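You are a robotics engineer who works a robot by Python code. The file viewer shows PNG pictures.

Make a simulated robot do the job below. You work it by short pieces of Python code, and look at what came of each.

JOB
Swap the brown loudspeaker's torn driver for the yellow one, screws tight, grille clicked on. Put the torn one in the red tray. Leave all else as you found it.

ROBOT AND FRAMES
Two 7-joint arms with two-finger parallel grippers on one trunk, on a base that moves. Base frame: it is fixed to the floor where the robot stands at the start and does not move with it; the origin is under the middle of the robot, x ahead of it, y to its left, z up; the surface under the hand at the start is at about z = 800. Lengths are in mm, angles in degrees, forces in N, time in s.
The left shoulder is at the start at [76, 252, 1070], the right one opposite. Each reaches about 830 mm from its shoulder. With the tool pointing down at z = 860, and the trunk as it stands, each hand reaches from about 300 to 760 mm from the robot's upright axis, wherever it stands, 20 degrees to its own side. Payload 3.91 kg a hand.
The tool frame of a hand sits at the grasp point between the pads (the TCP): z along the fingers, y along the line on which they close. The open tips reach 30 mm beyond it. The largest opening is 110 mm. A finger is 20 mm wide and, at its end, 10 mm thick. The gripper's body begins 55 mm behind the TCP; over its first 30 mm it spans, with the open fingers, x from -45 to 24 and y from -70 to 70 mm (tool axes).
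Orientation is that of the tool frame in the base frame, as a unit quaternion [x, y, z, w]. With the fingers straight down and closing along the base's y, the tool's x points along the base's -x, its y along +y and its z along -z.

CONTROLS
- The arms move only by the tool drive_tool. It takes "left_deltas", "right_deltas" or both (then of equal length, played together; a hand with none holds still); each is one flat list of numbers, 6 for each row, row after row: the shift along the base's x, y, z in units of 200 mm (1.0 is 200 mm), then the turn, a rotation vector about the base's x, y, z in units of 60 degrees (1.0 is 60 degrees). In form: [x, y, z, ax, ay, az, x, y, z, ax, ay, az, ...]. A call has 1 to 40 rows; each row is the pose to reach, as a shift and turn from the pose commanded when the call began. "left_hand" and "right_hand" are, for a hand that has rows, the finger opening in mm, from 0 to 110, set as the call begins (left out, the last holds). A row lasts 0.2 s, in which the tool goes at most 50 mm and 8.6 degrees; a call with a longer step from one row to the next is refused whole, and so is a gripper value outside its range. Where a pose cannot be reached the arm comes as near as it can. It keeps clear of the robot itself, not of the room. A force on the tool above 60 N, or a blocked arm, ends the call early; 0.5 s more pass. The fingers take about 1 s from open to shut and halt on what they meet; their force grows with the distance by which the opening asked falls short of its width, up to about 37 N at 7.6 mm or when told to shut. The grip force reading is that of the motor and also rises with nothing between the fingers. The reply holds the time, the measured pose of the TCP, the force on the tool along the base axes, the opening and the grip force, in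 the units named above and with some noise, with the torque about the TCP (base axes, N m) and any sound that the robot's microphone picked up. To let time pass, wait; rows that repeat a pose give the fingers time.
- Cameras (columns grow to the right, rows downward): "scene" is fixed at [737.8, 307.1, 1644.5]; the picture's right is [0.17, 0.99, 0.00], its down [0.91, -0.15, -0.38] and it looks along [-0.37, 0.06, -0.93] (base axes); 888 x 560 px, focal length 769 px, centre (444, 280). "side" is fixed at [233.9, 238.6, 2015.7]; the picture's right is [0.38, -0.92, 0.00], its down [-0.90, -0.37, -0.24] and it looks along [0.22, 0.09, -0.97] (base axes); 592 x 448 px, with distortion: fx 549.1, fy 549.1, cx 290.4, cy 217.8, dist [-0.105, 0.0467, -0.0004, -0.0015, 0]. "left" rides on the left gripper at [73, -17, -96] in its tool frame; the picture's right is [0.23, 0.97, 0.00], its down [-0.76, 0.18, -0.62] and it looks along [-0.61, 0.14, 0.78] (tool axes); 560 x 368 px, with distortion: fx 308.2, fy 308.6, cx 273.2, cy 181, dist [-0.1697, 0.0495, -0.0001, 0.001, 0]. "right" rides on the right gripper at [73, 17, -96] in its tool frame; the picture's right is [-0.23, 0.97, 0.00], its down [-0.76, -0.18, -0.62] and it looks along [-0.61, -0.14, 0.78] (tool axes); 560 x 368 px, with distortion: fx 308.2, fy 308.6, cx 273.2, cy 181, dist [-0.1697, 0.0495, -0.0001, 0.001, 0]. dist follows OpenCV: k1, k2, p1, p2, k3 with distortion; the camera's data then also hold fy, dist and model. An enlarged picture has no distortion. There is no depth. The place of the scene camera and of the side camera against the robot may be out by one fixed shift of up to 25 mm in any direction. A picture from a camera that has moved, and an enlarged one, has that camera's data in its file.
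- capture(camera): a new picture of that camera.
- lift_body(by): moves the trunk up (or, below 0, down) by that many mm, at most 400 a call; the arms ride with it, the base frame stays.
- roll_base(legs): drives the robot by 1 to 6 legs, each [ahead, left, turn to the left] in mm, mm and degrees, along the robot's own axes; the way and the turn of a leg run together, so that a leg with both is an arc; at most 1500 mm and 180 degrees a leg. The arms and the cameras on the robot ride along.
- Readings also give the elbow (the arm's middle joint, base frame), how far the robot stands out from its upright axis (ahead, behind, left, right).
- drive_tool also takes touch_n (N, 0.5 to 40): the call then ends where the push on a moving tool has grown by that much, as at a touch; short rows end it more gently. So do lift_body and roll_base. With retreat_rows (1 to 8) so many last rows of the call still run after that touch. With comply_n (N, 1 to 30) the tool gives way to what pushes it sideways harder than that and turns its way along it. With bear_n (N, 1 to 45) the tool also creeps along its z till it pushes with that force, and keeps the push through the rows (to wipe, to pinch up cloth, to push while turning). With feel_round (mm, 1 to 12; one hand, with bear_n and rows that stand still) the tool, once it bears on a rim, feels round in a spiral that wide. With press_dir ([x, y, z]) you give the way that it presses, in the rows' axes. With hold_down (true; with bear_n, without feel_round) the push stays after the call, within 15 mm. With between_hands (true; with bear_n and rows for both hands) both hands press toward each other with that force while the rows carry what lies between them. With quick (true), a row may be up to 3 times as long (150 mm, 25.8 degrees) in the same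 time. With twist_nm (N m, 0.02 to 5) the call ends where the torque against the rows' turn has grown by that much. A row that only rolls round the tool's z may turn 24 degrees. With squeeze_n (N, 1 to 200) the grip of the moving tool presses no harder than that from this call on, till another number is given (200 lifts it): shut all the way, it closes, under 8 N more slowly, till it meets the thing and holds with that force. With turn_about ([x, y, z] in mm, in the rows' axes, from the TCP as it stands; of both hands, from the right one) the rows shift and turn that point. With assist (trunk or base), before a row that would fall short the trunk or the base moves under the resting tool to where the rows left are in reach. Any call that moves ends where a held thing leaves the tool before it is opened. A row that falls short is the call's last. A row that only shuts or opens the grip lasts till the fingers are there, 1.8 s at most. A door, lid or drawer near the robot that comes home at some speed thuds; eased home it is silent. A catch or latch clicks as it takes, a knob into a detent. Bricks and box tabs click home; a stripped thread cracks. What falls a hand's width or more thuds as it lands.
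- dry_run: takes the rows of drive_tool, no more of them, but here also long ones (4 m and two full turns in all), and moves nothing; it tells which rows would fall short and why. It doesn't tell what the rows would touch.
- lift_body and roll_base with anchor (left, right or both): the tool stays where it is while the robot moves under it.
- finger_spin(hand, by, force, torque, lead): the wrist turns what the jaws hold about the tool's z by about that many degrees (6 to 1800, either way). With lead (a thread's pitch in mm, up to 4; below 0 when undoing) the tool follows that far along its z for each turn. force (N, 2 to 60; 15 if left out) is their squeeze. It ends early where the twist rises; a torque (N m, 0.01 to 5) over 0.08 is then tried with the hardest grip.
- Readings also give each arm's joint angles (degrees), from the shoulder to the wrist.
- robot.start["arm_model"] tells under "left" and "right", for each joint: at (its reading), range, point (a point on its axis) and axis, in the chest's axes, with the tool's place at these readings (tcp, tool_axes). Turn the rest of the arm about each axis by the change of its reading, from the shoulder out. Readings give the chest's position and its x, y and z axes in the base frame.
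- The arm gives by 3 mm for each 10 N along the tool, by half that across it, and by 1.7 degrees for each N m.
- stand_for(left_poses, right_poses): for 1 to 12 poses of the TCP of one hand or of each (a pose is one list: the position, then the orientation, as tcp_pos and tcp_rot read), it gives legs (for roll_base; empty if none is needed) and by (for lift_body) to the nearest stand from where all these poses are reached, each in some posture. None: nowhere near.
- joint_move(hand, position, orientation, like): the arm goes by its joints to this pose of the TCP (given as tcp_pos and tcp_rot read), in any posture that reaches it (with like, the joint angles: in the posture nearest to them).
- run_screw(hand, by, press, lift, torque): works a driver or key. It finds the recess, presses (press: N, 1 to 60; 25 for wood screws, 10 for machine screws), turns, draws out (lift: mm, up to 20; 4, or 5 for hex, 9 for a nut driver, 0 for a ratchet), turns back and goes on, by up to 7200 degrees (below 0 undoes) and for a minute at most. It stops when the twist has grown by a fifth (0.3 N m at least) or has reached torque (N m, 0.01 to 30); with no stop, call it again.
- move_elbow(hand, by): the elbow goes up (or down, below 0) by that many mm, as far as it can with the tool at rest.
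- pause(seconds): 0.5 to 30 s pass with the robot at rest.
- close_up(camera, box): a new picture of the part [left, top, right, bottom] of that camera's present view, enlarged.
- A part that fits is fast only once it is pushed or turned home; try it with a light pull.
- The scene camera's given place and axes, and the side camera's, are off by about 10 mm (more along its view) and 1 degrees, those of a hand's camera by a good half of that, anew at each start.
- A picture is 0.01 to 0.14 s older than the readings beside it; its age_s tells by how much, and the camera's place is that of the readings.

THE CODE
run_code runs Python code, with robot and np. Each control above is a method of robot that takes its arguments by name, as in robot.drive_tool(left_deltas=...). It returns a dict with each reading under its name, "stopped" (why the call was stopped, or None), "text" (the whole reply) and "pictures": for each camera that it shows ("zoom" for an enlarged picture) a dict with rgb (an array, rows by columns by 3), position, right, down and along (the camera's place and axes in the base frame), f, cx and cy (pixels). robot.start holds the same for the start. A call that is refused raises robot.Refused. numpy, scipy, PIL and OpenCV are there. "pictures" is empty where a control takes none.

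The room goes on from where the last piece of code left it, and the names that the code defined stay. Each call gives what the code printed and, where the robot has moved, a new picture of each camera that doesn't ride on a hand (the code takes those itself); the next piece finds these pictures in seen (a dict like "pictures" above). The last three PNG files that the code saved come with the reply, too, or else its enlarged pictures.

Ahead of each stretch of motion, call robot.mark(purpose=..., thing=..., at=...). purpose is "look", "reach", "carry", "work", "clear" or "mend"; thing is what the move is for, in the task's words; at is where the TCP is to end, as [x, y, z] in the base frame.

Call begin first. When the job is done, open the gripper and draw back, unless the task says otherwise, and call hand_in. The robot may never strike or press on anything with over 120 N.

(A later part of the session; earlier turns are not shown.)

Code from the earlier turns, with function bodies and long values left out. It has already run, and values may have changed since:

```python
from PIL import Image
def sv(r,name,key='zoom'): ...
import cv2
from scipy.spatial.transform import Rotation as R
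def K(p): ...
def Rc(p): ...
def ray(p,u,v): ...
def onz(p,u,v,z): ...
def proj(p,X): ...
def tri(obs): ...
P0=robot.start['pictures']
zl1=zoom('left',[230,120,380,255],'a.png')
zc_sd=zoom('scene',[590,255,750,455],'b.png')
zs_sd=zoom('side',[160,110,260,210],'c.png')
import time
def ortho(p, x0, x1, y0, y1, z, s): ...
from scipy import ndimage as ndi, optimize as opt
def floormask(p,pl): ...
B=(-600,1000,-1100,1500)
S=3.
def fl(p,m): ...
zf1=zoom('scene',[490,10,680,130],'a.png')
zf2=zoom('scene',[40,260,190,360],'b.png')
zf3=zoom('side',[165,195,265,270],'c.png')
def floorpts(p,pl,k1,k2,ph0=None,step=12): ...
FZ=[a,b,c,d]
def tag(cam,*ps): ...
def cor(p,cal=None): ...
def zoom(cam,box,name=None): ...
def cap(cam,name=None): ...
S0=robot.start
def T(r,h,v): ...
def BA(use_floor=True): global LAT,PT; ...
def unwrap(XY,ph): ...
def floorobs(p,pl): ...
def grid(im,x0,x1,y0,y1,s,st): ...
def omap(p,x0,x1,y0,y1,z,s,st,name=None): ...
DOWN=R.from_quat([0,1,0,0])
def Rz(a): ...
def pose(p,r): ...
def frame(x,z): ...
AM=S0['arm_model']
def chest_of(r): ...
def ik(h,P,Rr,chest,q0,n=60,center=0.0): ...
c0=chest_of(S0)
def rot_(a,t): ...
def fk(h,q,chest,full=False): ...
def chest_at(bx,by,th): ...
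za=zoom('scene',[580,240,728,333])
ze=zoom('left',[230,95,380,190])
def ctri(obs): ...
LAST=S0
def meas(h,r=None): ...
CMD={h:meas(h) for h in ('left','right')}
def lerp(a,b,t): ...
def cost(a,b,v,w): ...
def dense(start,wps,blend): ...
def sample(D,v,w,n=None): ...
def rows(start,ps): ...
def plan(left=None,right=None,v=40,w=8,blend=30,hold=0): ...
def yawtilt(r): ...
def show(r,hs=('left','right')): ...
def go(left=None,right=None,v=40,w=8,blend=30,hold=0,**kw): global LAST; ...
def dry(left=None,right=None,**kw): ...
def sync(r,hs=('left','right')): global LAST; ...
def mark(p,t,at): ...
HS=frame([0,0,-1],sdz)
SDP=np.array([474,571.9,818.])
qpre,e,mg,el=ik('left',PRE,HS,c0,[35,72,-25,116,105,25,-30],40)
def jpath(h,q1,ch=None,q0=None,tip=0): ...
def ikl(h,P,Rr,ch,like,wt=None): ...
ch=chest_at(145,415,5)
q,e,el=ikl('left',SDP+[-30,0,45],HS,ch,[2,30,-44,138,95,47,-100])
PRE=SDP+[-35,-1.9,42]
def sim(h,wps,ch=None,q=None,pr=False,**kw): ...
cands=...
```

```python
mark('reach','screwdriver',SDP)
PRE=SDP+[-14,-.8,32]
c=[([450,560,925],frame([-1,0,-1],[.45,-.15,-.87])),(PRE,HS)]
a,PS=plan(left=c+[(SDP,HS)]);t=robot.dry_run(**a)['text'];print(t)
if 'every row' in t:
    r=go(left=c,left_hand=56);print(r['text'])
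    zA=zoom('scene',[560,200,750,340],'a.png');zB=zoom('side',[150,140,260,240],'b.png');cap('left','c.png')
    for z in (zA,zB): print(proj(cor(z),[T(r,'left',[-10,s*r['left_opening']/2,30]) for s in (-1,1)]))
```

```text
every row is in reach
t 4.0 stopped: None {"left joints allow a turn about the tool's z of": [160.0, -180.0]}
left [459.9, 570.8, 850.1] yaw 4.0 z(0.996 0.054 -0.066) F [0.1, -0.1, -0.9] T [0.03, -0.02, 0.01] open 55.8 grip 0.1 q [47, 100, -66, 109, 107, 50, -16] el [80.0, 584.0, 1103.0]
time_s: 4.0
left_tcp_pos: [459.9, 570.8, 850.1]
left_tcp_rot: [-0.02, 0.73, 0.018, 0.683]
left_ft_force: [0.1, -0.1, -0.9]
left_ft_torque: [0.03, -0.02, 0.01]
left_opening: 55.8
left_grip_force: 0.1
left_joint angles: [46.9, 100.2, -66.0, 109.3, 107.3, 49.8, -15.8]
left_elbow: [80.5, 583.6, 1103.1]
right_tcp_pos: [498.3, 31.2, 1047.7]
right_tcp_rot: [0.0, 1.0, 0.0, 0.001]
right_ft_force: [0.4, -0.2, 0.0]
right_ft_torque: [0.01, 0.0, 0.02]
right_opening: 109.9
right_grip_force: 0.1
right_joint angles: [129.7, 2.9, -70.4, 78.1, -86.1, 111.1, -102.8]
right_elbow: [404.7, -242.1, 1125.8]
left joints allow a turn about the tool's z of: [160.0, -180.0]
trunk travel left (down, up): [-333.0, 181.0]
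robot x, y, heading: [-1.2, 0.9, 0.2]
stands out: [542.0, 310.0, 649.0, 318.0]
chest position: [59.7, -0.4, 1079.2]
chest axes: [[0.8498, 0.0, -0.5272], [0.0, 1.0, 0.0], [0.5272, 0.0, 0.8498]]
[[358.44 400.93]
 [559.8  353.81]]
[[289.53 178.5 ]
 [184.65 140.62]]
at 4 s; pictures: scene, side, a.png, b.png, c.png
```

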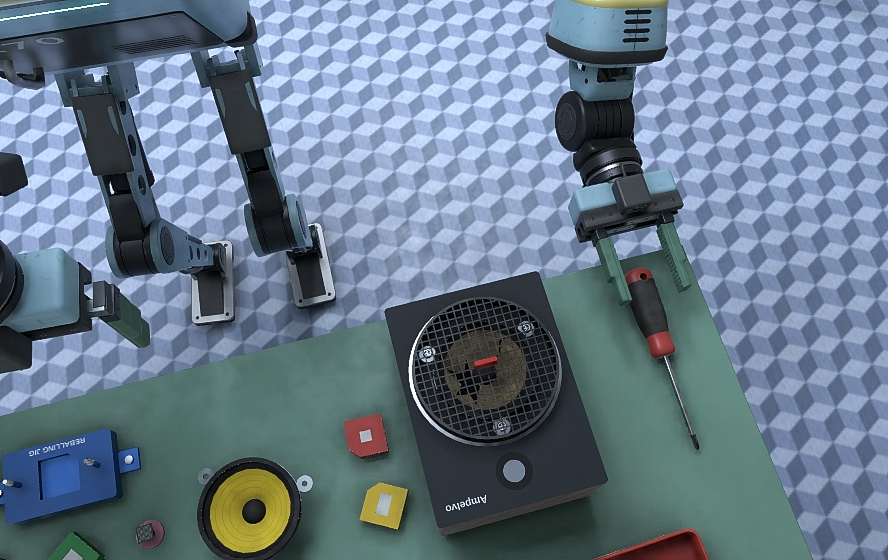

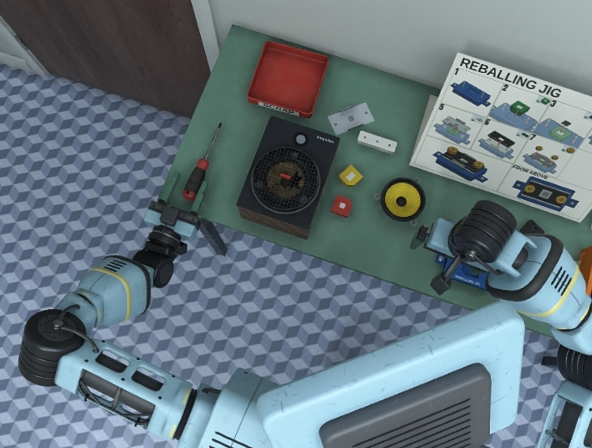

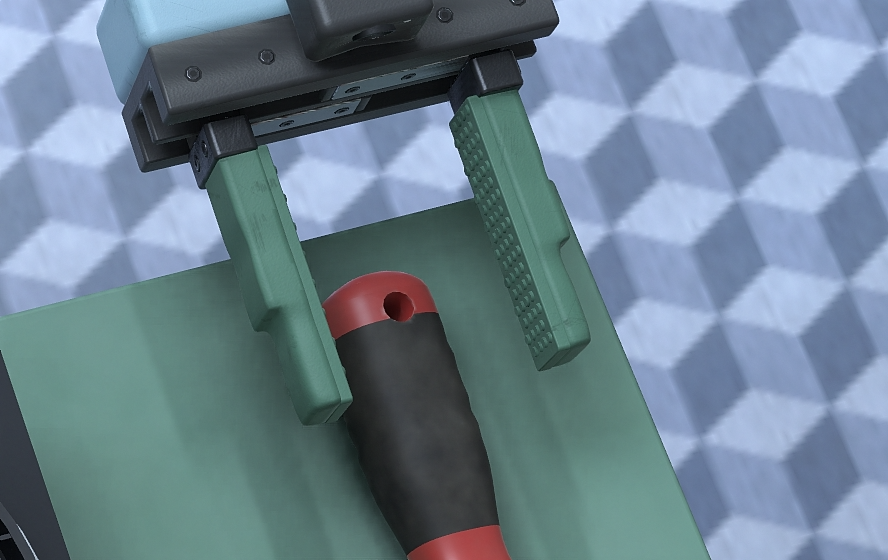

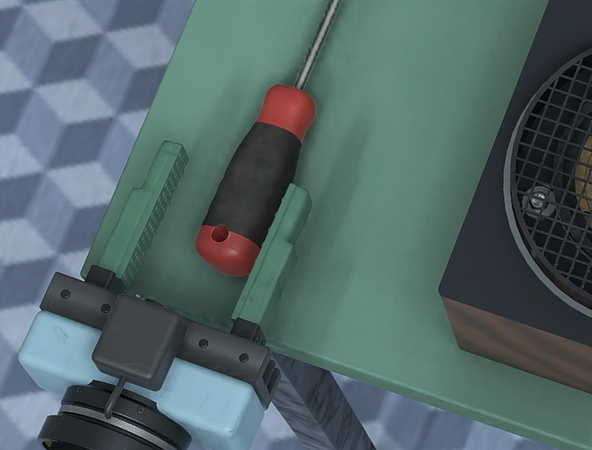

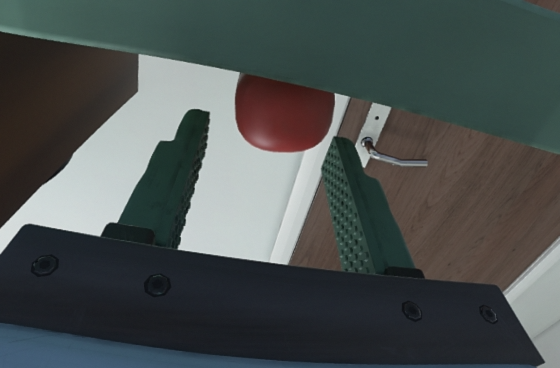

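```python
def camtool(p,r,h):
    P,Rr=meas(h,r);return Rr.inv().apply(p['position']-P),(Rc(p)@Rr.as_matrix())
pl=cap('left')
np.set_printoptions(precision=3)
print(camtool(P0['left'],S0,'left'));print(camtool(pl,LAST,'left'));print(camtool(P0['right'],S0,'right'))
np.set_printoptions(precision=2)
def zat(cam,X,mag=6,name=None):
    p=cor(cap(cam));H,W=p['rgb'].shape[:2];u,v=proj(p,X)[0];w,h=W/mag/2,H/mag/2
    u=np.clip(u,w,W-w);v=np.clip(v,h,H-h)
    return zoom(cam,[u-w,v-h,u+w,v+h],name)
def over(p,X,name=None,sc=1,col=(255,0,255)):
    im=cv2.resize(p['rgb'],None,fx=sc,fy=sc,interpolation=cv2.INTER_CUBIC) if sc!=1 else p['rgb'].copy()
    for u,v in proj(cor(p),X): cv2.drawMarker(im,(int(round((u+.5)*sc-.5)),int(round((v+.5)*sc-.5))),col,cv2.MARKER_CROSS,7,1)
    if name: Image.fromarray(im).save(name)
    return im
def tips(h,r=None):
    r=r or LAST;return np.array([T(r,h,[x,s*r[h+'_opening']/2,30]) for s in (-1,1) for x in (-10,10)])
X=tips('left')
zA=zat('scene',X.mean(0));zB=zat('side',X.mean(0));over(zA,X,'a.png');over(zB,X,'b.png',1.5)
zC=zoom('left',[170,60,370,190]);
t=np.radians(np.arange(0,360,15));over(zC,np.r_[X,SDP+HS.apply(np.c_[17*np.cos(t),17*np.sin(t),-16+0*t])],'c.png',1.5);
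```

```text
(array([ 73.9, -14. , -92.7]), array([[ 0.228,  0.974, -0.   ],
       [-0.761,  0.178, -0.624],
       [-0.608,  0.142,  0.781]]))
(array([ 73.943, -16.053, -95.708]), array([[ 0.226,  0.974, -0.005],
       [-0.764,  0.174, -0.621],
       [-0.604,  0.145,  0.784]]))
(array([ 73.91 ,  16.6  , -95.048]), array([[-0.227,  0.974, -0.001],
       [-0.762, -0.178, -0.622],
       [-0.606, -0.14 ,  0.783]]))
at 4 s; pictures: a.png, b.png, c.png
```

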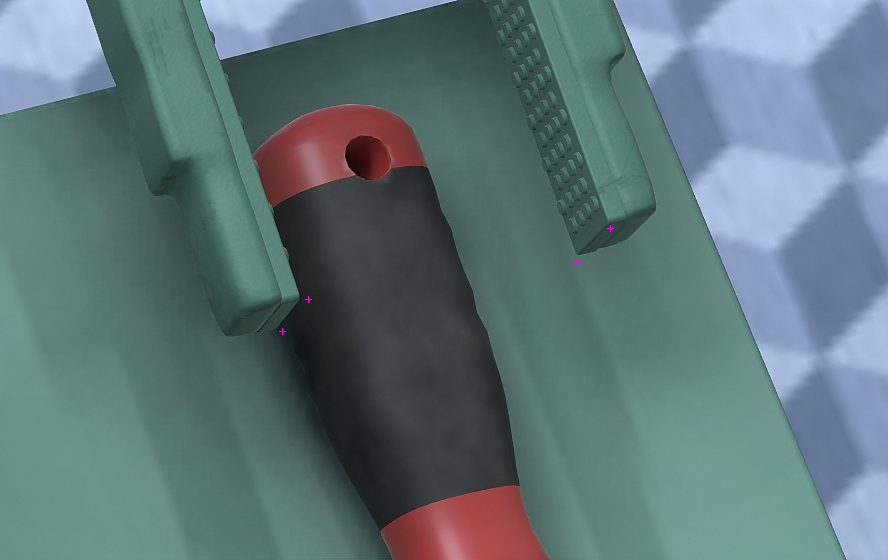

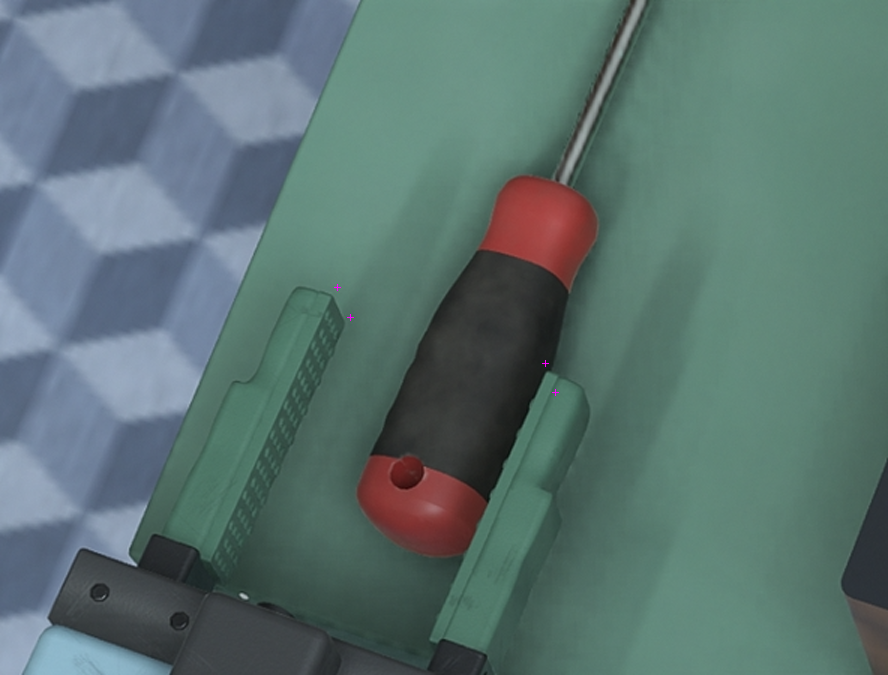

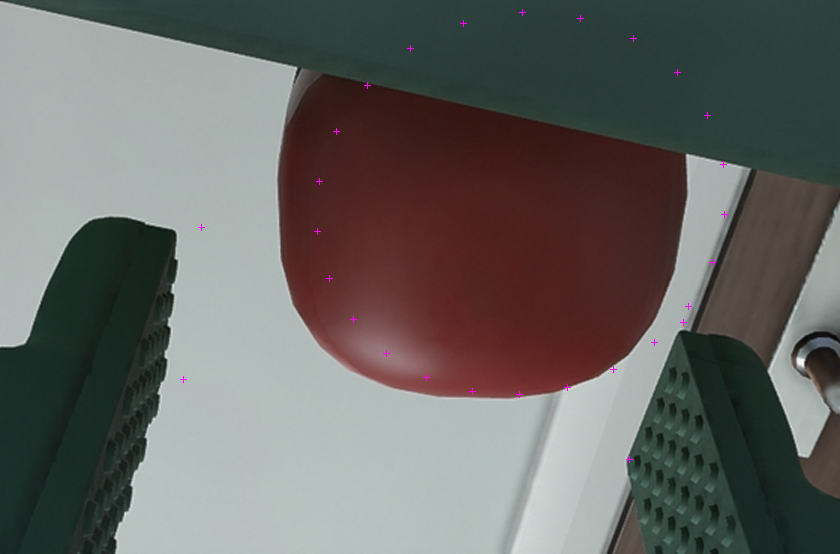

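```python
tag('left',pl)
MT={'left':np.array([73.,-17,-96]),'right':np.array([73.,17,-96])}
def mountR(h):
    s=1 if h=='left' else -1
    al=np.array([-0.6065,0.1415*s,0.7825]);al/=np.linalg.norm(al);ri=np.cross(al,[0,0,1.]);ri/=np.linalg.norm(ri)
    return np.array([ri,np.cross(al,ri),al])
MR={h:mountR(h) for h in MT};print(MR['left'])
def tpose(p):
    h=p['cam'];O=Rc(p).T@MR[h];return p['position']-O@MT[h],R.from_matrix(O)
def TP(p,v): P,O=tpose(p);return P+O.apply(v)
def fc(p,sx,sy,op): return TP(p,[9.8*sx,sy*(op/2+1),29.7])
L0,R0=P0['left'],P0['right']
KN=[(zf1,670,381,fc(L0,-1,1,110)),(zf1,643,301,fc(L0,1,1,110)),(zf1,123,474,fc(L0,-1,-1,110)),(zf2,576,493,fc(R0,-1,1,110)),
(FZ[0],308,139,fc(L0,1,-1,110)),(FZ[0],316,350,fc(L0,-1,-1,110)),(FZ[1],825-560,81,fc(L0,1,1,110)),(FZ[1],733-560,257,fc(L0,-1,1,110)),
(FZ[2],314,434-369,fc(R0,1,-1,110)),(FZ[2],408,617-369,fc(R0,-1,-1,110)),(FZ[3],735-560,460-369,fc(R0,1,1,110)),(FZ[3],724-560,667-369,fc(R0,-1,1,110)),
(zA,299,297,fc(pl,-1,-1,55.8)),(zA,275,331,fc(pl,1,-1,55.8)),(zA,579,255,fc(pl,1,1,55.8)),(zB,345/1.5,321/1.5,fc(pl,1,1,55.8)),(zB,548/1.5,371/1.5,fc(pl,-1,-1,55.8)),
(zC,177/1.5,231/1.5,fc(pl,1,-1,55.8)),(zC,681/1.5,331/1.5,fc(pl,1,1,55.8)),(zC,627/1.5,460/1.5,fc(pl,-1,1,55.8))]
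sd=BA();print(PT)
def toolerr(h):
    P,O=tpose(cap(h));Pm,Om=meas(h);print(h,'camera-derived TCP',P,'minus reading',P-Pm,np.degrees((O*Om.inv()).as_rotvec()),'minus cmd',P-CMD[h][0],np.degrees((O*CMD[h][1].inv()).as_rotvec()));return P,O
toolerr('left');toolerr('right')
print(ctri([(P0['scene'],682,245),(L0,362,125)]))
ims=[omap(p,405,665,535,615,z,.3,10) for p,z in ((zc_sd,816),(zs_sd,816),(zl1,816))]
Image.fromarray(np.hstack(ims)).save('a.png')
ims=[omap(p,400,450,500,660,800,.2,10) for p in (za,zf3,ze)]
Image.fromarray(np.vstack(ims)).save('b.png')
```

```text
[[ 0.23  0.97 -0.  ]
 [-0.76  0.18 -0.62]
 [-0.61  0.14  0.78]]
scene [ 1.61  6.15 23.04  0.39  0.38 -1.39] [0.5  0.49 0.6  0.03 0.03 0.05]
side [ 3.59  8.41  4.2  -0.03 -0.22  0.65] [0.79 0.86 0.93 0.04 0.03 0.06]
left [ 1.38 -1.62 -0.31  0.22 -0.08 -0.79] [0.23 0.23 0.5  0.03 0.04 0.05]
right [-4.97  2.14  2.32  0.35  0.    0.08] [0.32 0.37 0.59 0.09 0.06 0.06]
{'prscene': 0.79, 'prside': 0.38, 'prleft': 0.58, 'prright': 0.52, 'lat': 0.0, 'kn0': 0.29, 'kn1': 0.18, 'kn2': 0.46, 'kn3': 0.71, 'kn4': 0.83, 'kn5': 0.81, 'kn6': 0.3, 'kn7': 0.41, 'kn8': 0.08, 'kn9': 0.32, 'kn10': 0.2, 'kn11': 0.46, 'kn12': 0.23, 'kn13': 0.79, 'kn14': 0.5, 'kn15': 0.12, 'kn16': 1.2, 'kn17': 0.28, 'kn18': 0.41, 'kn19': 0.33, 'tab': 0.24, 'sA': 0.36, 'sB': 0.12, 'sC': 0.12, 'red': 0.36, 'ear1': 0.22, 'ear2': 0.33, 'hole3': 0.08, 'sdtip': 0.87, 'sdhole': 0.51, 'tweet': 0.06, 'fl0': 0.27, 'fl1': 0.25, 'fl2': 0.18, 'fl3': 0.19}
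{'tab': array([549.19, 372.92, 934.89]), 'sA': array([524.32, 322.43, 910.57]), 'sB': array([517.16, 420.43, 910.57]), 'sC': array([605.91, 377.14, 911.47]), 'red': array([571.85, 243.91, 812.27]), 'ear1': array([587.82,  84.48, 843.41]), 'ear2': array([613.27, 180.22, 843.92]), 'hole3': array([749.09, 196.15, 815.81]), 'sdtip': array([649.57, 583.  , 804.17]), 'sdhole': array([459.31, 574.06, 828.38]), 'tweet': array([647.28, 379.78, 903.45])}
left camera-derived TCP [460.19 572.15 848.83] minus reading [ 0.29  1.35 -1.27] [0.06 0.19 0.26] minus cmd [ 0.19  1.05 -1.17] [-0.01  0.3   0.25]
right camera-derived TCP [ 497.48   31.06 1046.71] minus reading [-0.82 -0.14 -0.99] [0.09 0.01 0.01] minus cmd [-0.82 -0.24 -0.99] [0.09 0.01 0.01]
(array([416.42, 639.96, 791.99]), [1.3, 1.3])
at 4 s; pictures: a.png, b.png
```

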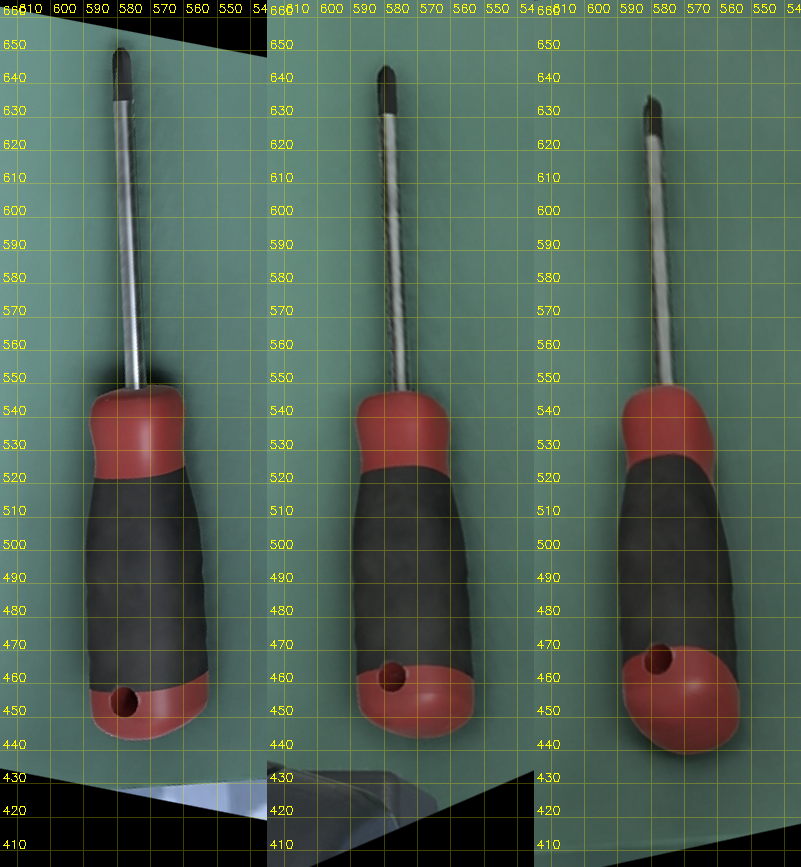

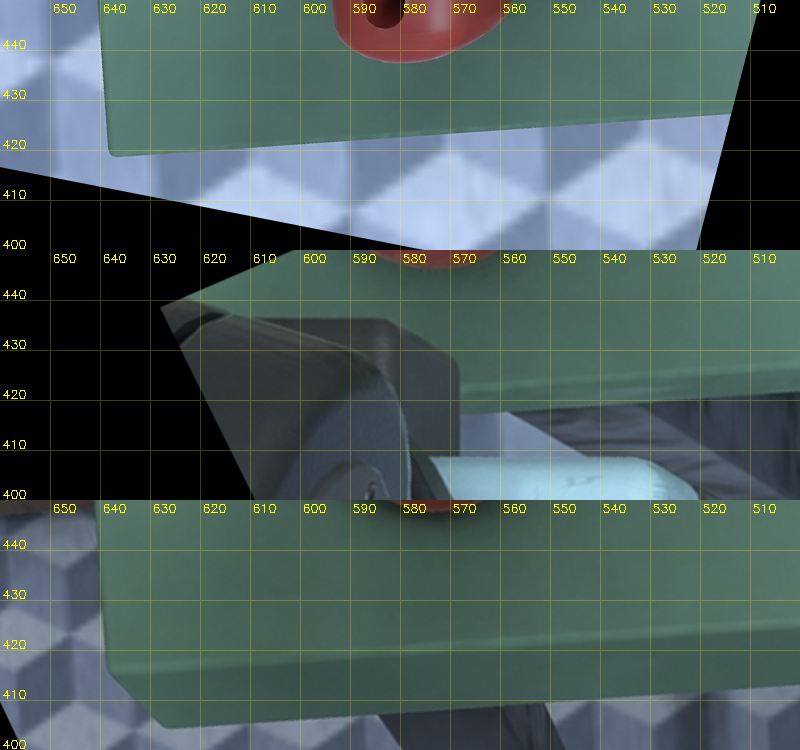

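```python
def hs(yaw,pitch):
    return frame([0,0,-1],[np.cos(np.radians(yaw)),np.sin(np.radians(yaw)),-np.tan(np.radians(pitch))])
HS=hs(3.65,3.3);SDP=np.array([474.8,570.2,816.6])
r=go(left=[(SDP+[-5,-.3,6],HS),(SDP,HS)],v=12,touch_n=8)
P,O=toolerr('left')
zA=zat('scene',P);zB=zat('side',P)
X=np.r_[tips('left')-meas('left')[0]+P,[P+O.apply([0,0,z]) for z in (-30,0,30,72,100,140,175)]]
zD=zoom('scene',[590,255,750,455]);over(zD,X,'a.png');over(zB,X,'b.png',1.5);
```

```text
t 6.1 stopped: None {"left joints allow a turn about the tool's z of": [150.0, -190.0]}
left [474.5, 572.1, 816.8] yaw 4.7 z(0.996 0.065 -0.058) F [-0.4, 0.2, 0.5] T [-0.05, 0.02, 0.0] open 55.8 grip 0.0 q [47, 93, -65, 104, 106, 49, -17] el [90.0, 585.0, 1068.0]
left camera-derived TCP [474.28 573.27 814.65] minus reading [-0.22  1.17 -2.15] [ 0.02 -0.03  0.09] minus cmd [-0.52  3.07 -1.95] [-0.03 -0.01  0.17]
at 6 s; pictures: scene, side, a.png, b.png
```

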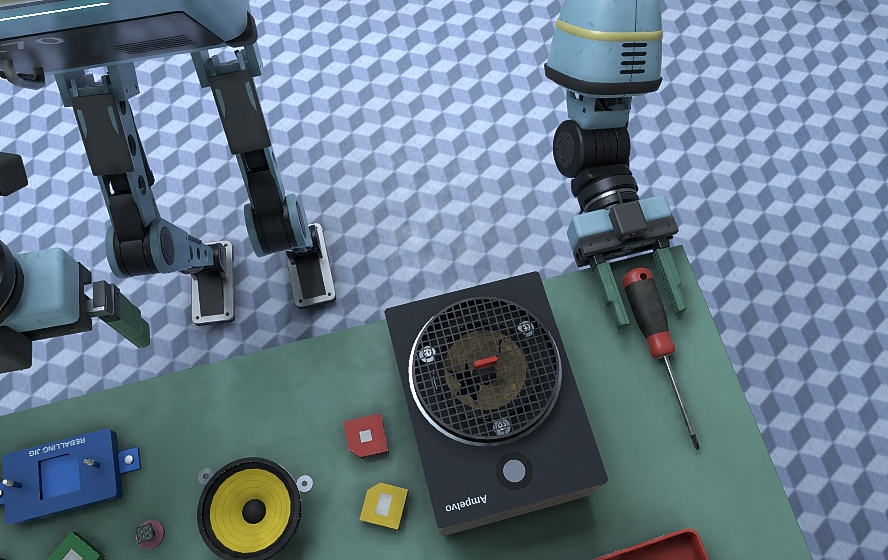

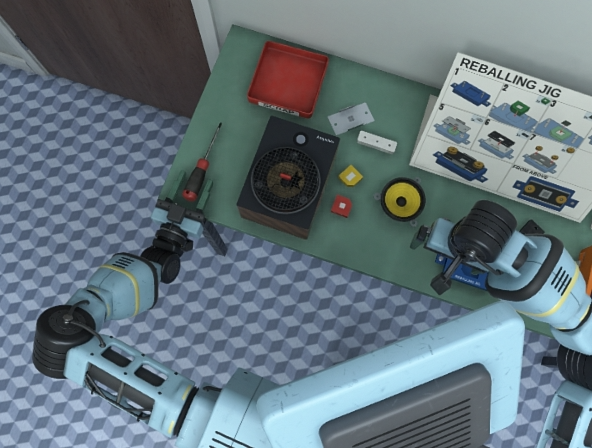

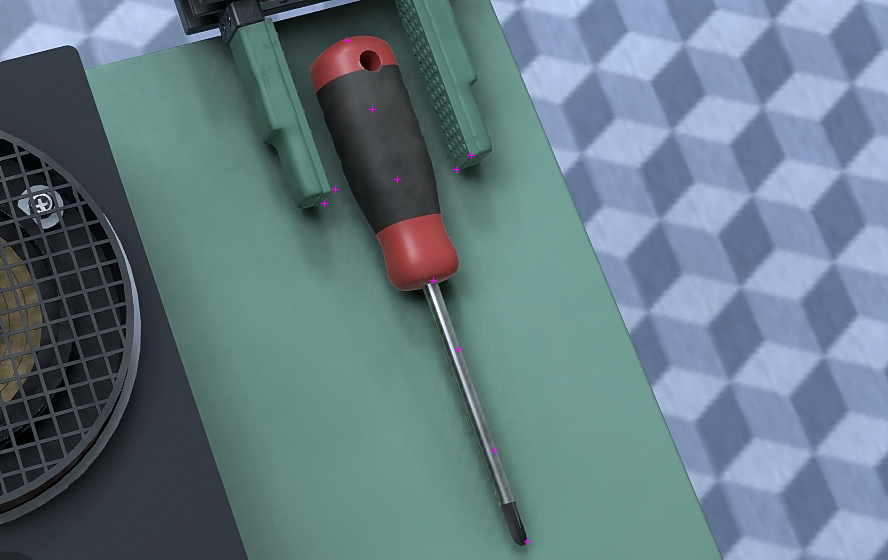

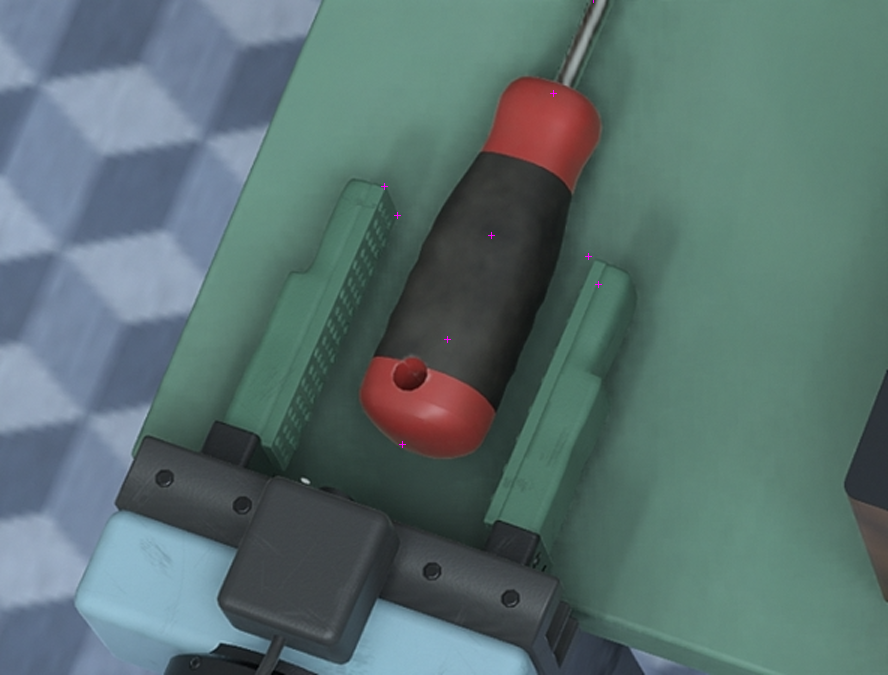

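```python
r=go(left=[(SDP+[0,-1,0],HS)],hold=2,left_hand=0)
def rel(p,rr,b): M=Rz(-b[2]);return (M.apply(np.array(p,float)-[b[0],b[1],0]),M*rr)
def dryl(h,ps): print(robot.dry_run(**{h+'_deltas':rows(CMD[h],ps)})['text'])
for b in [(145,415,5),(140,440,4.3),(160,440,4.3)]:
    print(b)
    dryl('right',[rel([549,372,1000],Rz(4)*DOWN,b),rel([507,140,1000],Rz(4)*DOWN,b),rel([507,140,846],Rz(4)*DOWN,b)])
    dryl('right',[rel([549,372,1010],Rz(4)*DOWN,b),rel([803,473,1010],Rz(4)*DOWN,b),rel([803,473,875],Rz(4)*DOWN,b)])
    dryl('left',[(SDP+[0,0,50],HS),rel(SDP+[0,0,50],HS,b),rel(SDP,HS,b)])
```

```text
t 6.8 stopped: None {'left_mean force': [-0.2, 0.49, 0.14], 'right_mean force': [-0.31, 0.06, 0.29], "left joints allow a turn about the tool's z of": [150.0, -190.0]}
left [475.4, 571.6, 816.0] yaw 3.5 z(0.996 0.072 -0.058) F [0.8, 0.3, 1.1] T [0.03, 0.0, 0.03] open 32.6 grip 37.5 q [47, 93, -65, 104, 106, 49, -18] el [90.0, 585.0, 1068.0]
(145, 415, 5)
every row is in reach
right hand would fall short: row 2, 3 (row 2: the arm would meet the robot's body; short by 13.0 mm and 0.0 degrees; another posture of the arm reaches the last pose; with assist the robot looks for a place from which the rows are in reach)
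left hand would fall short: row 2, 3 (row 2: joint 4 at its end (1 is at the shoulder); short by 224.0 mm and 2.0 degrees; another posture of the arm reaches the last pose; with assist the robot looks for a place from which the rows are in reach)
(140, 440, 4.3)
every row is in reach
right hand would fall short: row 2 (row 2: the arm is stretched; short by 7.0 mm and 0.0 degrees; another posture of the arm reaches the last pose; with assist the robot looks for a place from which the rows are in reach)
left hand would fall short: row 2, 3 (row 2: joint 4 at its end (1 is at the shoulder); short by 241.0 mm and 2.0 degrees; another posture of the arm reaches the last pose; with assist the robot looks for a place from which the rows are in reach)
(160, 440, 4.3)
every row is in reach
every row is in reach
left hand would fall short: row 2, 3 (row 2: joint 4 at its end (1 is at the shoulder); short by 255.0 mm and 2.0 degrees; another posture of the arm reaches the last pose; with assist the robot looks for a place from which the rows are in reach)
at 7 s; pictures: scene, side
```

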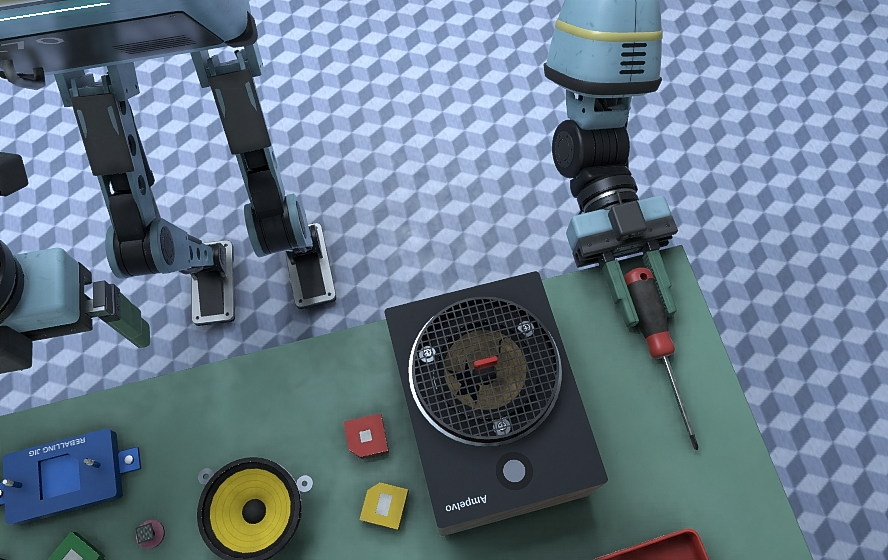

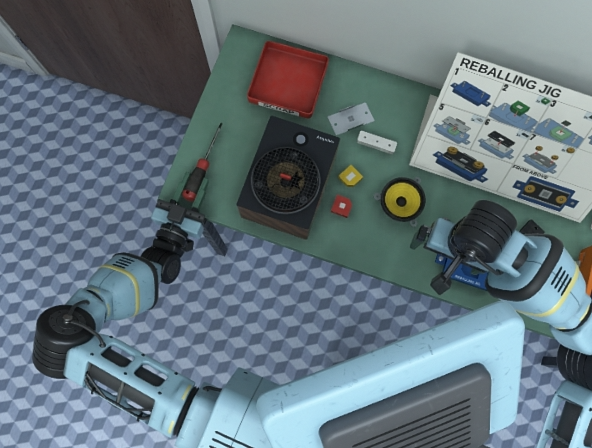

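```python
SDP_true,SDO_true=toolerr('left')
for b in [(160,440,4.3),(170,420,4.3)]:
    print(b)
    WAIT=rel([520,740,1110],Rz(-30)*DOWN,b);print(WAIT[0])
    for s in ('sA','sB','sC'):
        dryl('left',[(SDP+[0,0,60],HS),WAIT,rel(PT[s]+[0,0,215],Rz(-50)*DOWN,b),rel(PT[s]+[0,0,172],Rz(-50)*DOWN,b)])
    dryl('right',[rel([549,372,1000],Rz(4)*DOWN,b),rel([507,140,1000],Rz(4)*DOWN,b),rel([507,140,846],Rz(4)*DOWN,b)])
    dryl('right',[rel([549,372,1010],Rz(4)*DOWN,b),rel([803,473,1010],Rz(4)*DOWN,b),rel([803,473,875],Rz(4)*DOWN,b)])
sim('left',[(SDP+[0,0,60],HS),WAIT,rel(PT['sA']+[0,0,215],Rz(-50)*DOWN,b)],pr=True)
```

```text
left camera-derived TCP [473.57 572.37 815.6 ] minus reading [-1.83  0.77 -0.4 ] [-0.04 -0.11 -0.29] minus cmd [-1.23  3.17 -1.  ] [-0.   -0.09  0.2 ]
(160, 440, 4.3)
[ 381.48  272.16 1110.  ]
left hand would fall short: row 3, 4 (row 3: joint 2 at its end (1 is at the shoulder); short by 253.0 mm and 13.0 degrees; the last pose is in reach with the trunk moved by 150.0 mm; with assist the robot looks for a place from which the rows are in reach)
left hand would fall short: row 3, 4 (row 3: joint 2 at its end (1 is at the shoulder); short by 154.0 mm and 11.0 degrees; the last pose is in reach with the trunk moved by 150.0 mm; with assist the robot looks for a place from which the rows are in reach)
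left hand would fall short: row 3, 4 (row 3: joint 2 at its end (1 is at the shoulder); short by 215.0 mm and 13.0 degrees; the last pose is in reach with the trunk moved by 150.0 mm; with assist the robot looks for a place from which the rows are in reach)
every row is in reach
every row is in reach
(170, 420, 4.3)
[ 373.01  292.86 1110.  ]
left hand would fall short: row 3, 4 (row 3: joint 2 at its end (1 is at the shoulder); short by 232.0 mm and 12.0 degrees; another posture of the arm reaches the last pose; with assist the robot looks for a place from which the rows are in reach)
left hand would fall short: row 3, 4 (row 3: joint 2 at its end (1 is at the shoulder); short by 133.0 mm and 8.0 degrees; the last pose is in reach with the trunk moved by 100.0 mm; with assist the robot looks for a place from which the rows are in reach)
left hand would fall short: row 3, 4 (row 3: joint 2 at its end (1 is at the shoulder); short by 193.0 mm and 12.0 degrees; the last pose is in reach with the trunk moved by 150.0 mm; with assist the robot looks for a place from which the rows are in reach)
right hand would fall short: row 3 (row 3: joint 4 at its end (1 is at the shoulder); short by 105.0 mm and 0.0 degrees; the last pose is in reach with the trunk moved by 50.0 mm; with assist the robot looks for a place from which the rows are in reach)
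every row is in reach
[475. 569. 832.] [ 47.  96. -65. 106. 107.  49. -18.] 0.0 [  87.  585. 1078.]
[474. 568. 863.] [ 48. 100. -64. 110. 110.  47. -18.] 0.0 [  80.  584. 1105.]
[467. 550. 894.] [ 49. 108. -61. 117. 116.  40. -22.] 0.0 [  68.  576. 1147.]
[459. 527. 913.] [ 48. 115. -57. 124. 123.  32. -28.] 0.0 [  59.  565. 1183.]
[450. 503. 933.] [ 46. 122. -52. 129. 132.  24. -32.] 0.0 [  57.  547. 1223.]
[442. 480. 952.] [ 42. 130. -45. 132. 139.  18. -34.] 0.0 [  61.  521. 1266.]
[433. 457. 972.] [ 41. 138. -39. 135. 144.  10. -32.] 0.0 [  64.  488. 1304.]
[425. 434. 991.] [ 40. 145. -34. 135. 147.   0. -30.] 0.0 [  63.  456. 1332.]
[ 416.  411. 1010.] [ 42. 147. -28. 135. 142. -12. -20.] 8.8 [  57.  445. 1341.]
[ 408.  388. 1030.] [ 44. 147. -19. 133. 135. -27. -10.] 0.9 [  46.  441. 1342.]
[ 399.  365. 1049.] [ 44. 147. -11. 131. 138. -40.  -9.] 0.0 [  49.  438. 1345.]
[ 391.  342. 1069.] [ 41. 147.  -2. 128. 142. -52.  -8.] 0.0 [  59.  434. 1348.]
[ 383.  319. 1088.] [ 38. 147.   6. 124. 145. -63.  -7.] 0.0 [  76.  430. 1351.]
[ 374.  289. 1106.] [ 33. 147.  16. 120. 147. -73.  -5.] 0.0 [  98.  426. 1353.]
[ 370.  251. 1112.] [ 29. 147.  26. 120. 148. -76.   1.] 0.0 [ 118.  422. 1353.]
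[ 368.  213. 1113.] [ 24. 147.  36. 119. 148. -76.   7.] 0.1 [ 142.  418. 1351.]
[ 365.  174. 1114.] [ 16. 147.  47. 118. 146. -78.  15.] 0.5 [ 175.  415. 1343.]
[ 363.  136. 1116.] [  6. 147.  61. 116. 142. -81.  23.] 3.7 [ 216.  411. 1327.]
[ 360.   97. 1117.] [ -5. 147.  75. 114. 137. -86.  32.] 18.4 [ 261.  409. 1299.]
[ 358.   58. 1119.] [-14. 147.  86. 111. 133. -90.  39.] 52.0 [ 290.  408. 1273.]
[ 355.   20. 1120.] [-17. 147.  90. 108. 131. -90.  41.] 93.7 [ 299.  408. 1264.]
[ 353.  -19. 1122.] [-17. 147.  90. 105. 131. -89.  42.] 136.2 [ 298.  408. 1264.]
[ 350.  -58. 1123.] [-16. 147.  90. 103. 132. -87.  42.] 178.9 [ 297.  408. 1265.]
[ 348.  -91. 1124.] [-16. 147.  90. 101. 132. -86.  42.] 215.7 [ 296.  408. 1267.]
[ 347. -113. 1125.] [-16. 147.  90.  99. 132. -85.  42.] 240.3 [ 295.  408. 1268.]
[ 346. -124. 1126.] [-16. 147.  90.  99. 132. -84.  42.] 252.7 [ 294.  408. 1268.]
  sim end [-16. 147.  90.  99. 132. -84.  42.] 252.7 [ 294.  408. 1268.]
at 7 s; pictures: scene, side
```

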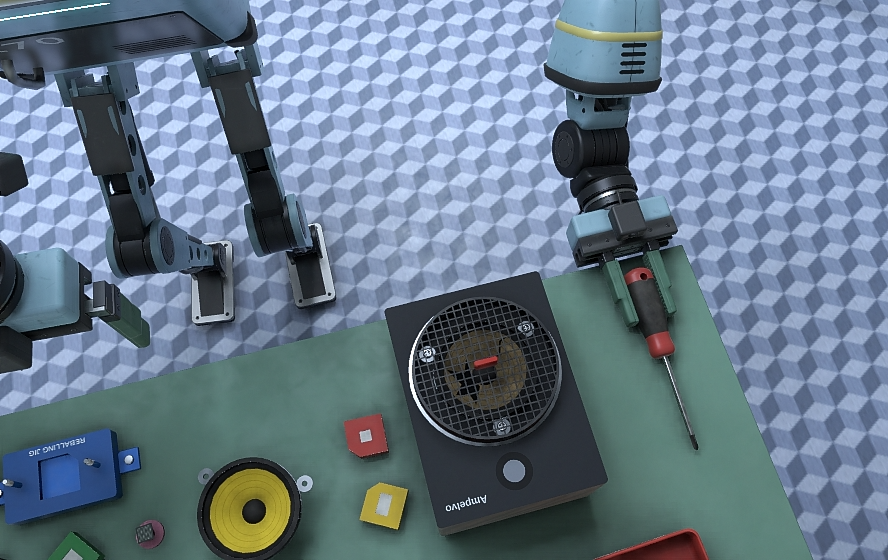

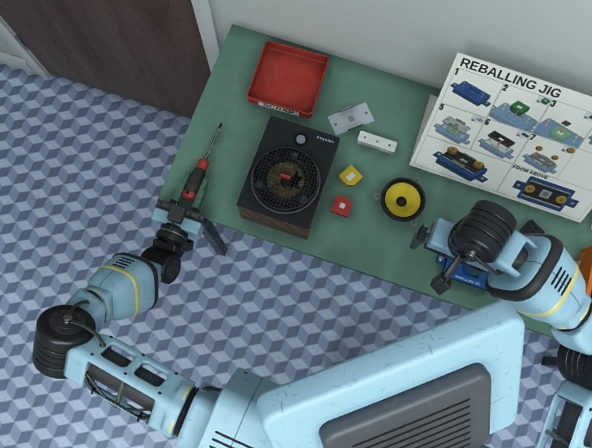

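```python
def sf(b,L,Rr):
    kw={}
    if L: kw['left_poses']=[pose(*rel(p,r,b)) for p,r in L]
    if Rr: kw['right_poses']=[pose(*rel(p,r,b)) for p,r in Rr]
    return robot.stand_for(**kw)['text'].replace('\n',' ')
Ls=[(PT[s]+[0,0,dz],Rz(-50)*DOWN) for s in ('sA','sB','sC') for dz in (205,)]
Rs=[([549,372,980],Rz(4)*DOWN),([507,140,846],Rz(4)*DOWN),([746,256,850],Rz(-30)*DOWN),([517,420,940],Rz(-56)*DOWN)]
Rt=[([803,473,875],Rz(-20)*DOWN),([790,465,990],Rz(-20)*DOWN)]
for b in [(110,330,4.3),(130,370,4.3),(160,400,4.3),(160,440,4.3),(100,280,4.3),(170,330,12),(200,420,0)]:
    print(b,'| L',sf(b,Ls,None),'| L+R',sf(b,Ls,Rs),'| all',sf(b,Ls,Rs+Rt))
```

```text
(110, 330, 4.3) | L legs: [[0.0, 0.0, -15.0]] by: 0.0 | L+R legs: None by: None | all legs: None by: None
(130, 370, 4.3) | L legs: [[0.0, -150.0, 0.0]] by: 0.0 | L+R legs: [[75.0, -150.0, 0.0]] by: 100.0 | all legs: None by: None
(160, 400, 4.3) | L legs: [[0.0, -75.0, 0.0], [0.0, 0.0, -15.0]] by: 0.0 | L+R legs: [[0.0, -75.0, 0.0], [0.0, 0.0, -15.0]] by: 0.0 | all legs: None by: None
(160, 440, 4.3) | L legs: [[0.0, -75.0, 0.0], [0.0, 0.0, -15.0]] by: 0.0 | L+R legs: [[0.0, -75.0, 0.0], [0.0, 0.0, -15.0]] by: 0.0 | all legs: None by: None
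(100, 280, 4.3) | L legs: [[0.0, -75.0, 0.0]] by: 0.0 | L+R legs: None by: None | all legs: None by: None
(170, 330, 12) | L legs: [[0.0, -150.0, 0.0]] by: 0.0 | L+R legs: [[0.0, 75.0, 0.0], [0.0, 0.0, -30.0]] by: 0.0 | all legs: None by: None
(200, 420, 0) | L legs: [[0.0, 0.0, -30.0]] by: 0.0 | L+R legs: [[0.0, -75.0, 0.0], [0.0, 0.0, -15.0]] by: 100.0 | all legs: None by: None
at 7 s; pictures: scene, side
```

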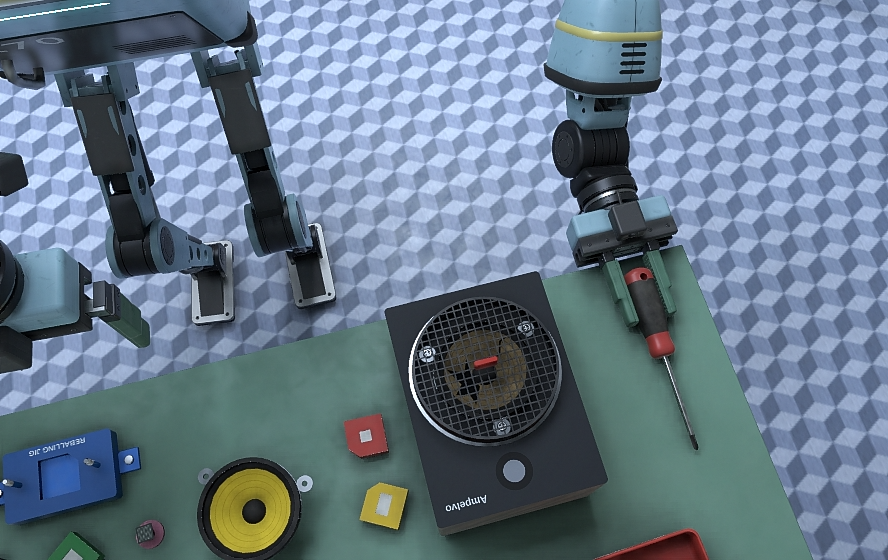

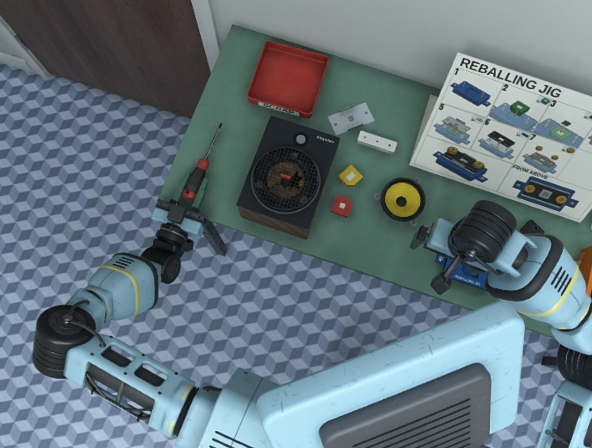

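```python
t0=time.time()
def okhere(h,p,r):
    x=robot.stand_for(**{h+'_poses':[pose(p,r)]})
    return '  ok' if (x['legs']==[] and x['by']==0) else (' %3d'%x['by'] if x['legs']==[] else '   -')
for h,z,yw,ysl in (('left',1115,-50,[-100,-50,0,50,100]),('right',975,0,[50,100,150,200,250])):
    print(h,z,ysl)
    for x in (300,350,400,450,500):
        print(x,''.join(okhere(h,[x,y,z],Rz(yw)*DOWN) for y in ysl),round(time.time()-t0))
```

```text
left 1115 [-100, -50, 0, 50, 100]
300  100   -   - 100  ok 1
350    -   -   -  ok  ok 2
400    -   -   -  ok  ok 3
450    -   -   -   - -100 4
500    -   -   -   -   - 6
right 975 [50, 100, 150, 200, 250]
300   ok  ok 100   -   - 7
350   ok  ok  ok   -   - 8
400   ok  ok   -   -   - 9
450   ok   -   -   -   - 10
500    -   -   -   -   - 11
at 7 s; pictures: scene, side
```

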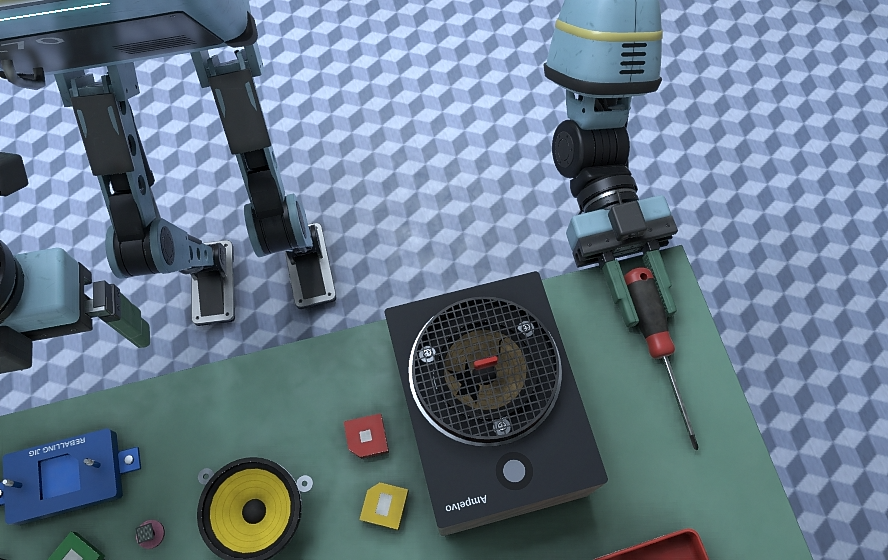

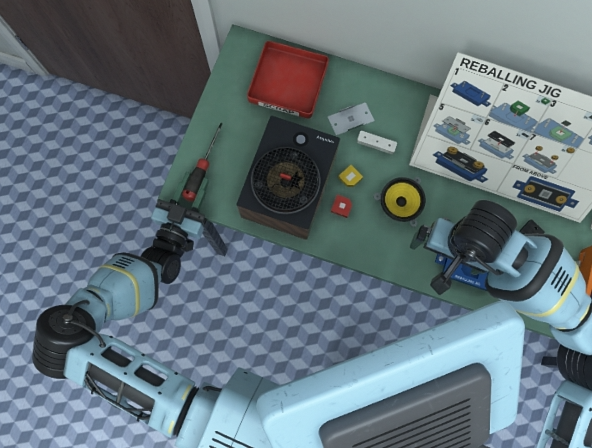

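```python
import re
for z in (1120,1085,980,930):
    for x in (330,380,430,480,530):
        ys=list(range(-100,301,20));ps=[(np.array([x,y,z],float),DOWN) for y in ys]
        t=robot.dry_run(right_deltas=rows(CMD['right'],ps))['text'];m=re.search(r'\(row (\d+): ([^;]*);',t)
        print(z,x,(ys[int(m.group(1))-1],m.group(2)) if m else t[:60])
ys=np.arange(B[3],B[2],-S)
```

```text
1120 330 (-100, "the arm would meet the robot's body")
1120 380 (-100, "the arm would meet the robot's body")
1120 430 (140, "the arm would meet the robot's body")
1120 480 (120, "the arm would meet the robot's body")
1120 530 (100, "the arm would meet the robot's body")
1085 330 (-80, "the arm would meet the robot's body")
1085 380 (160, "the arm would meet the robot's body")
1085 430 (140, "the arm would meet the robot's body")
1085 480 (120, "the arm would meet the robot's body")
1085 530 (100, "the arm would meet the robot's body")
980 330 (160, "the arm would meet the robot's body")
980 380 (160, "the arm would meet the robot's body")
980 430 (160, "the arm would meet the robot's body")
980 480 (160, "the arm would meet the robot's body")
980 530 (120, "the arm would meet the robot's body")
930 330 (160, "the arm would meet the robot's body")
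930 380 (180, "the arm would meet the robot's body")
930 430 (180, "the arm would meet the robot's body")
930 480 (160, "the arm would meet the robot's body")
930 530 (140, "the arm would meet the robot's body")
at 7 s; pictures: scene, side
```

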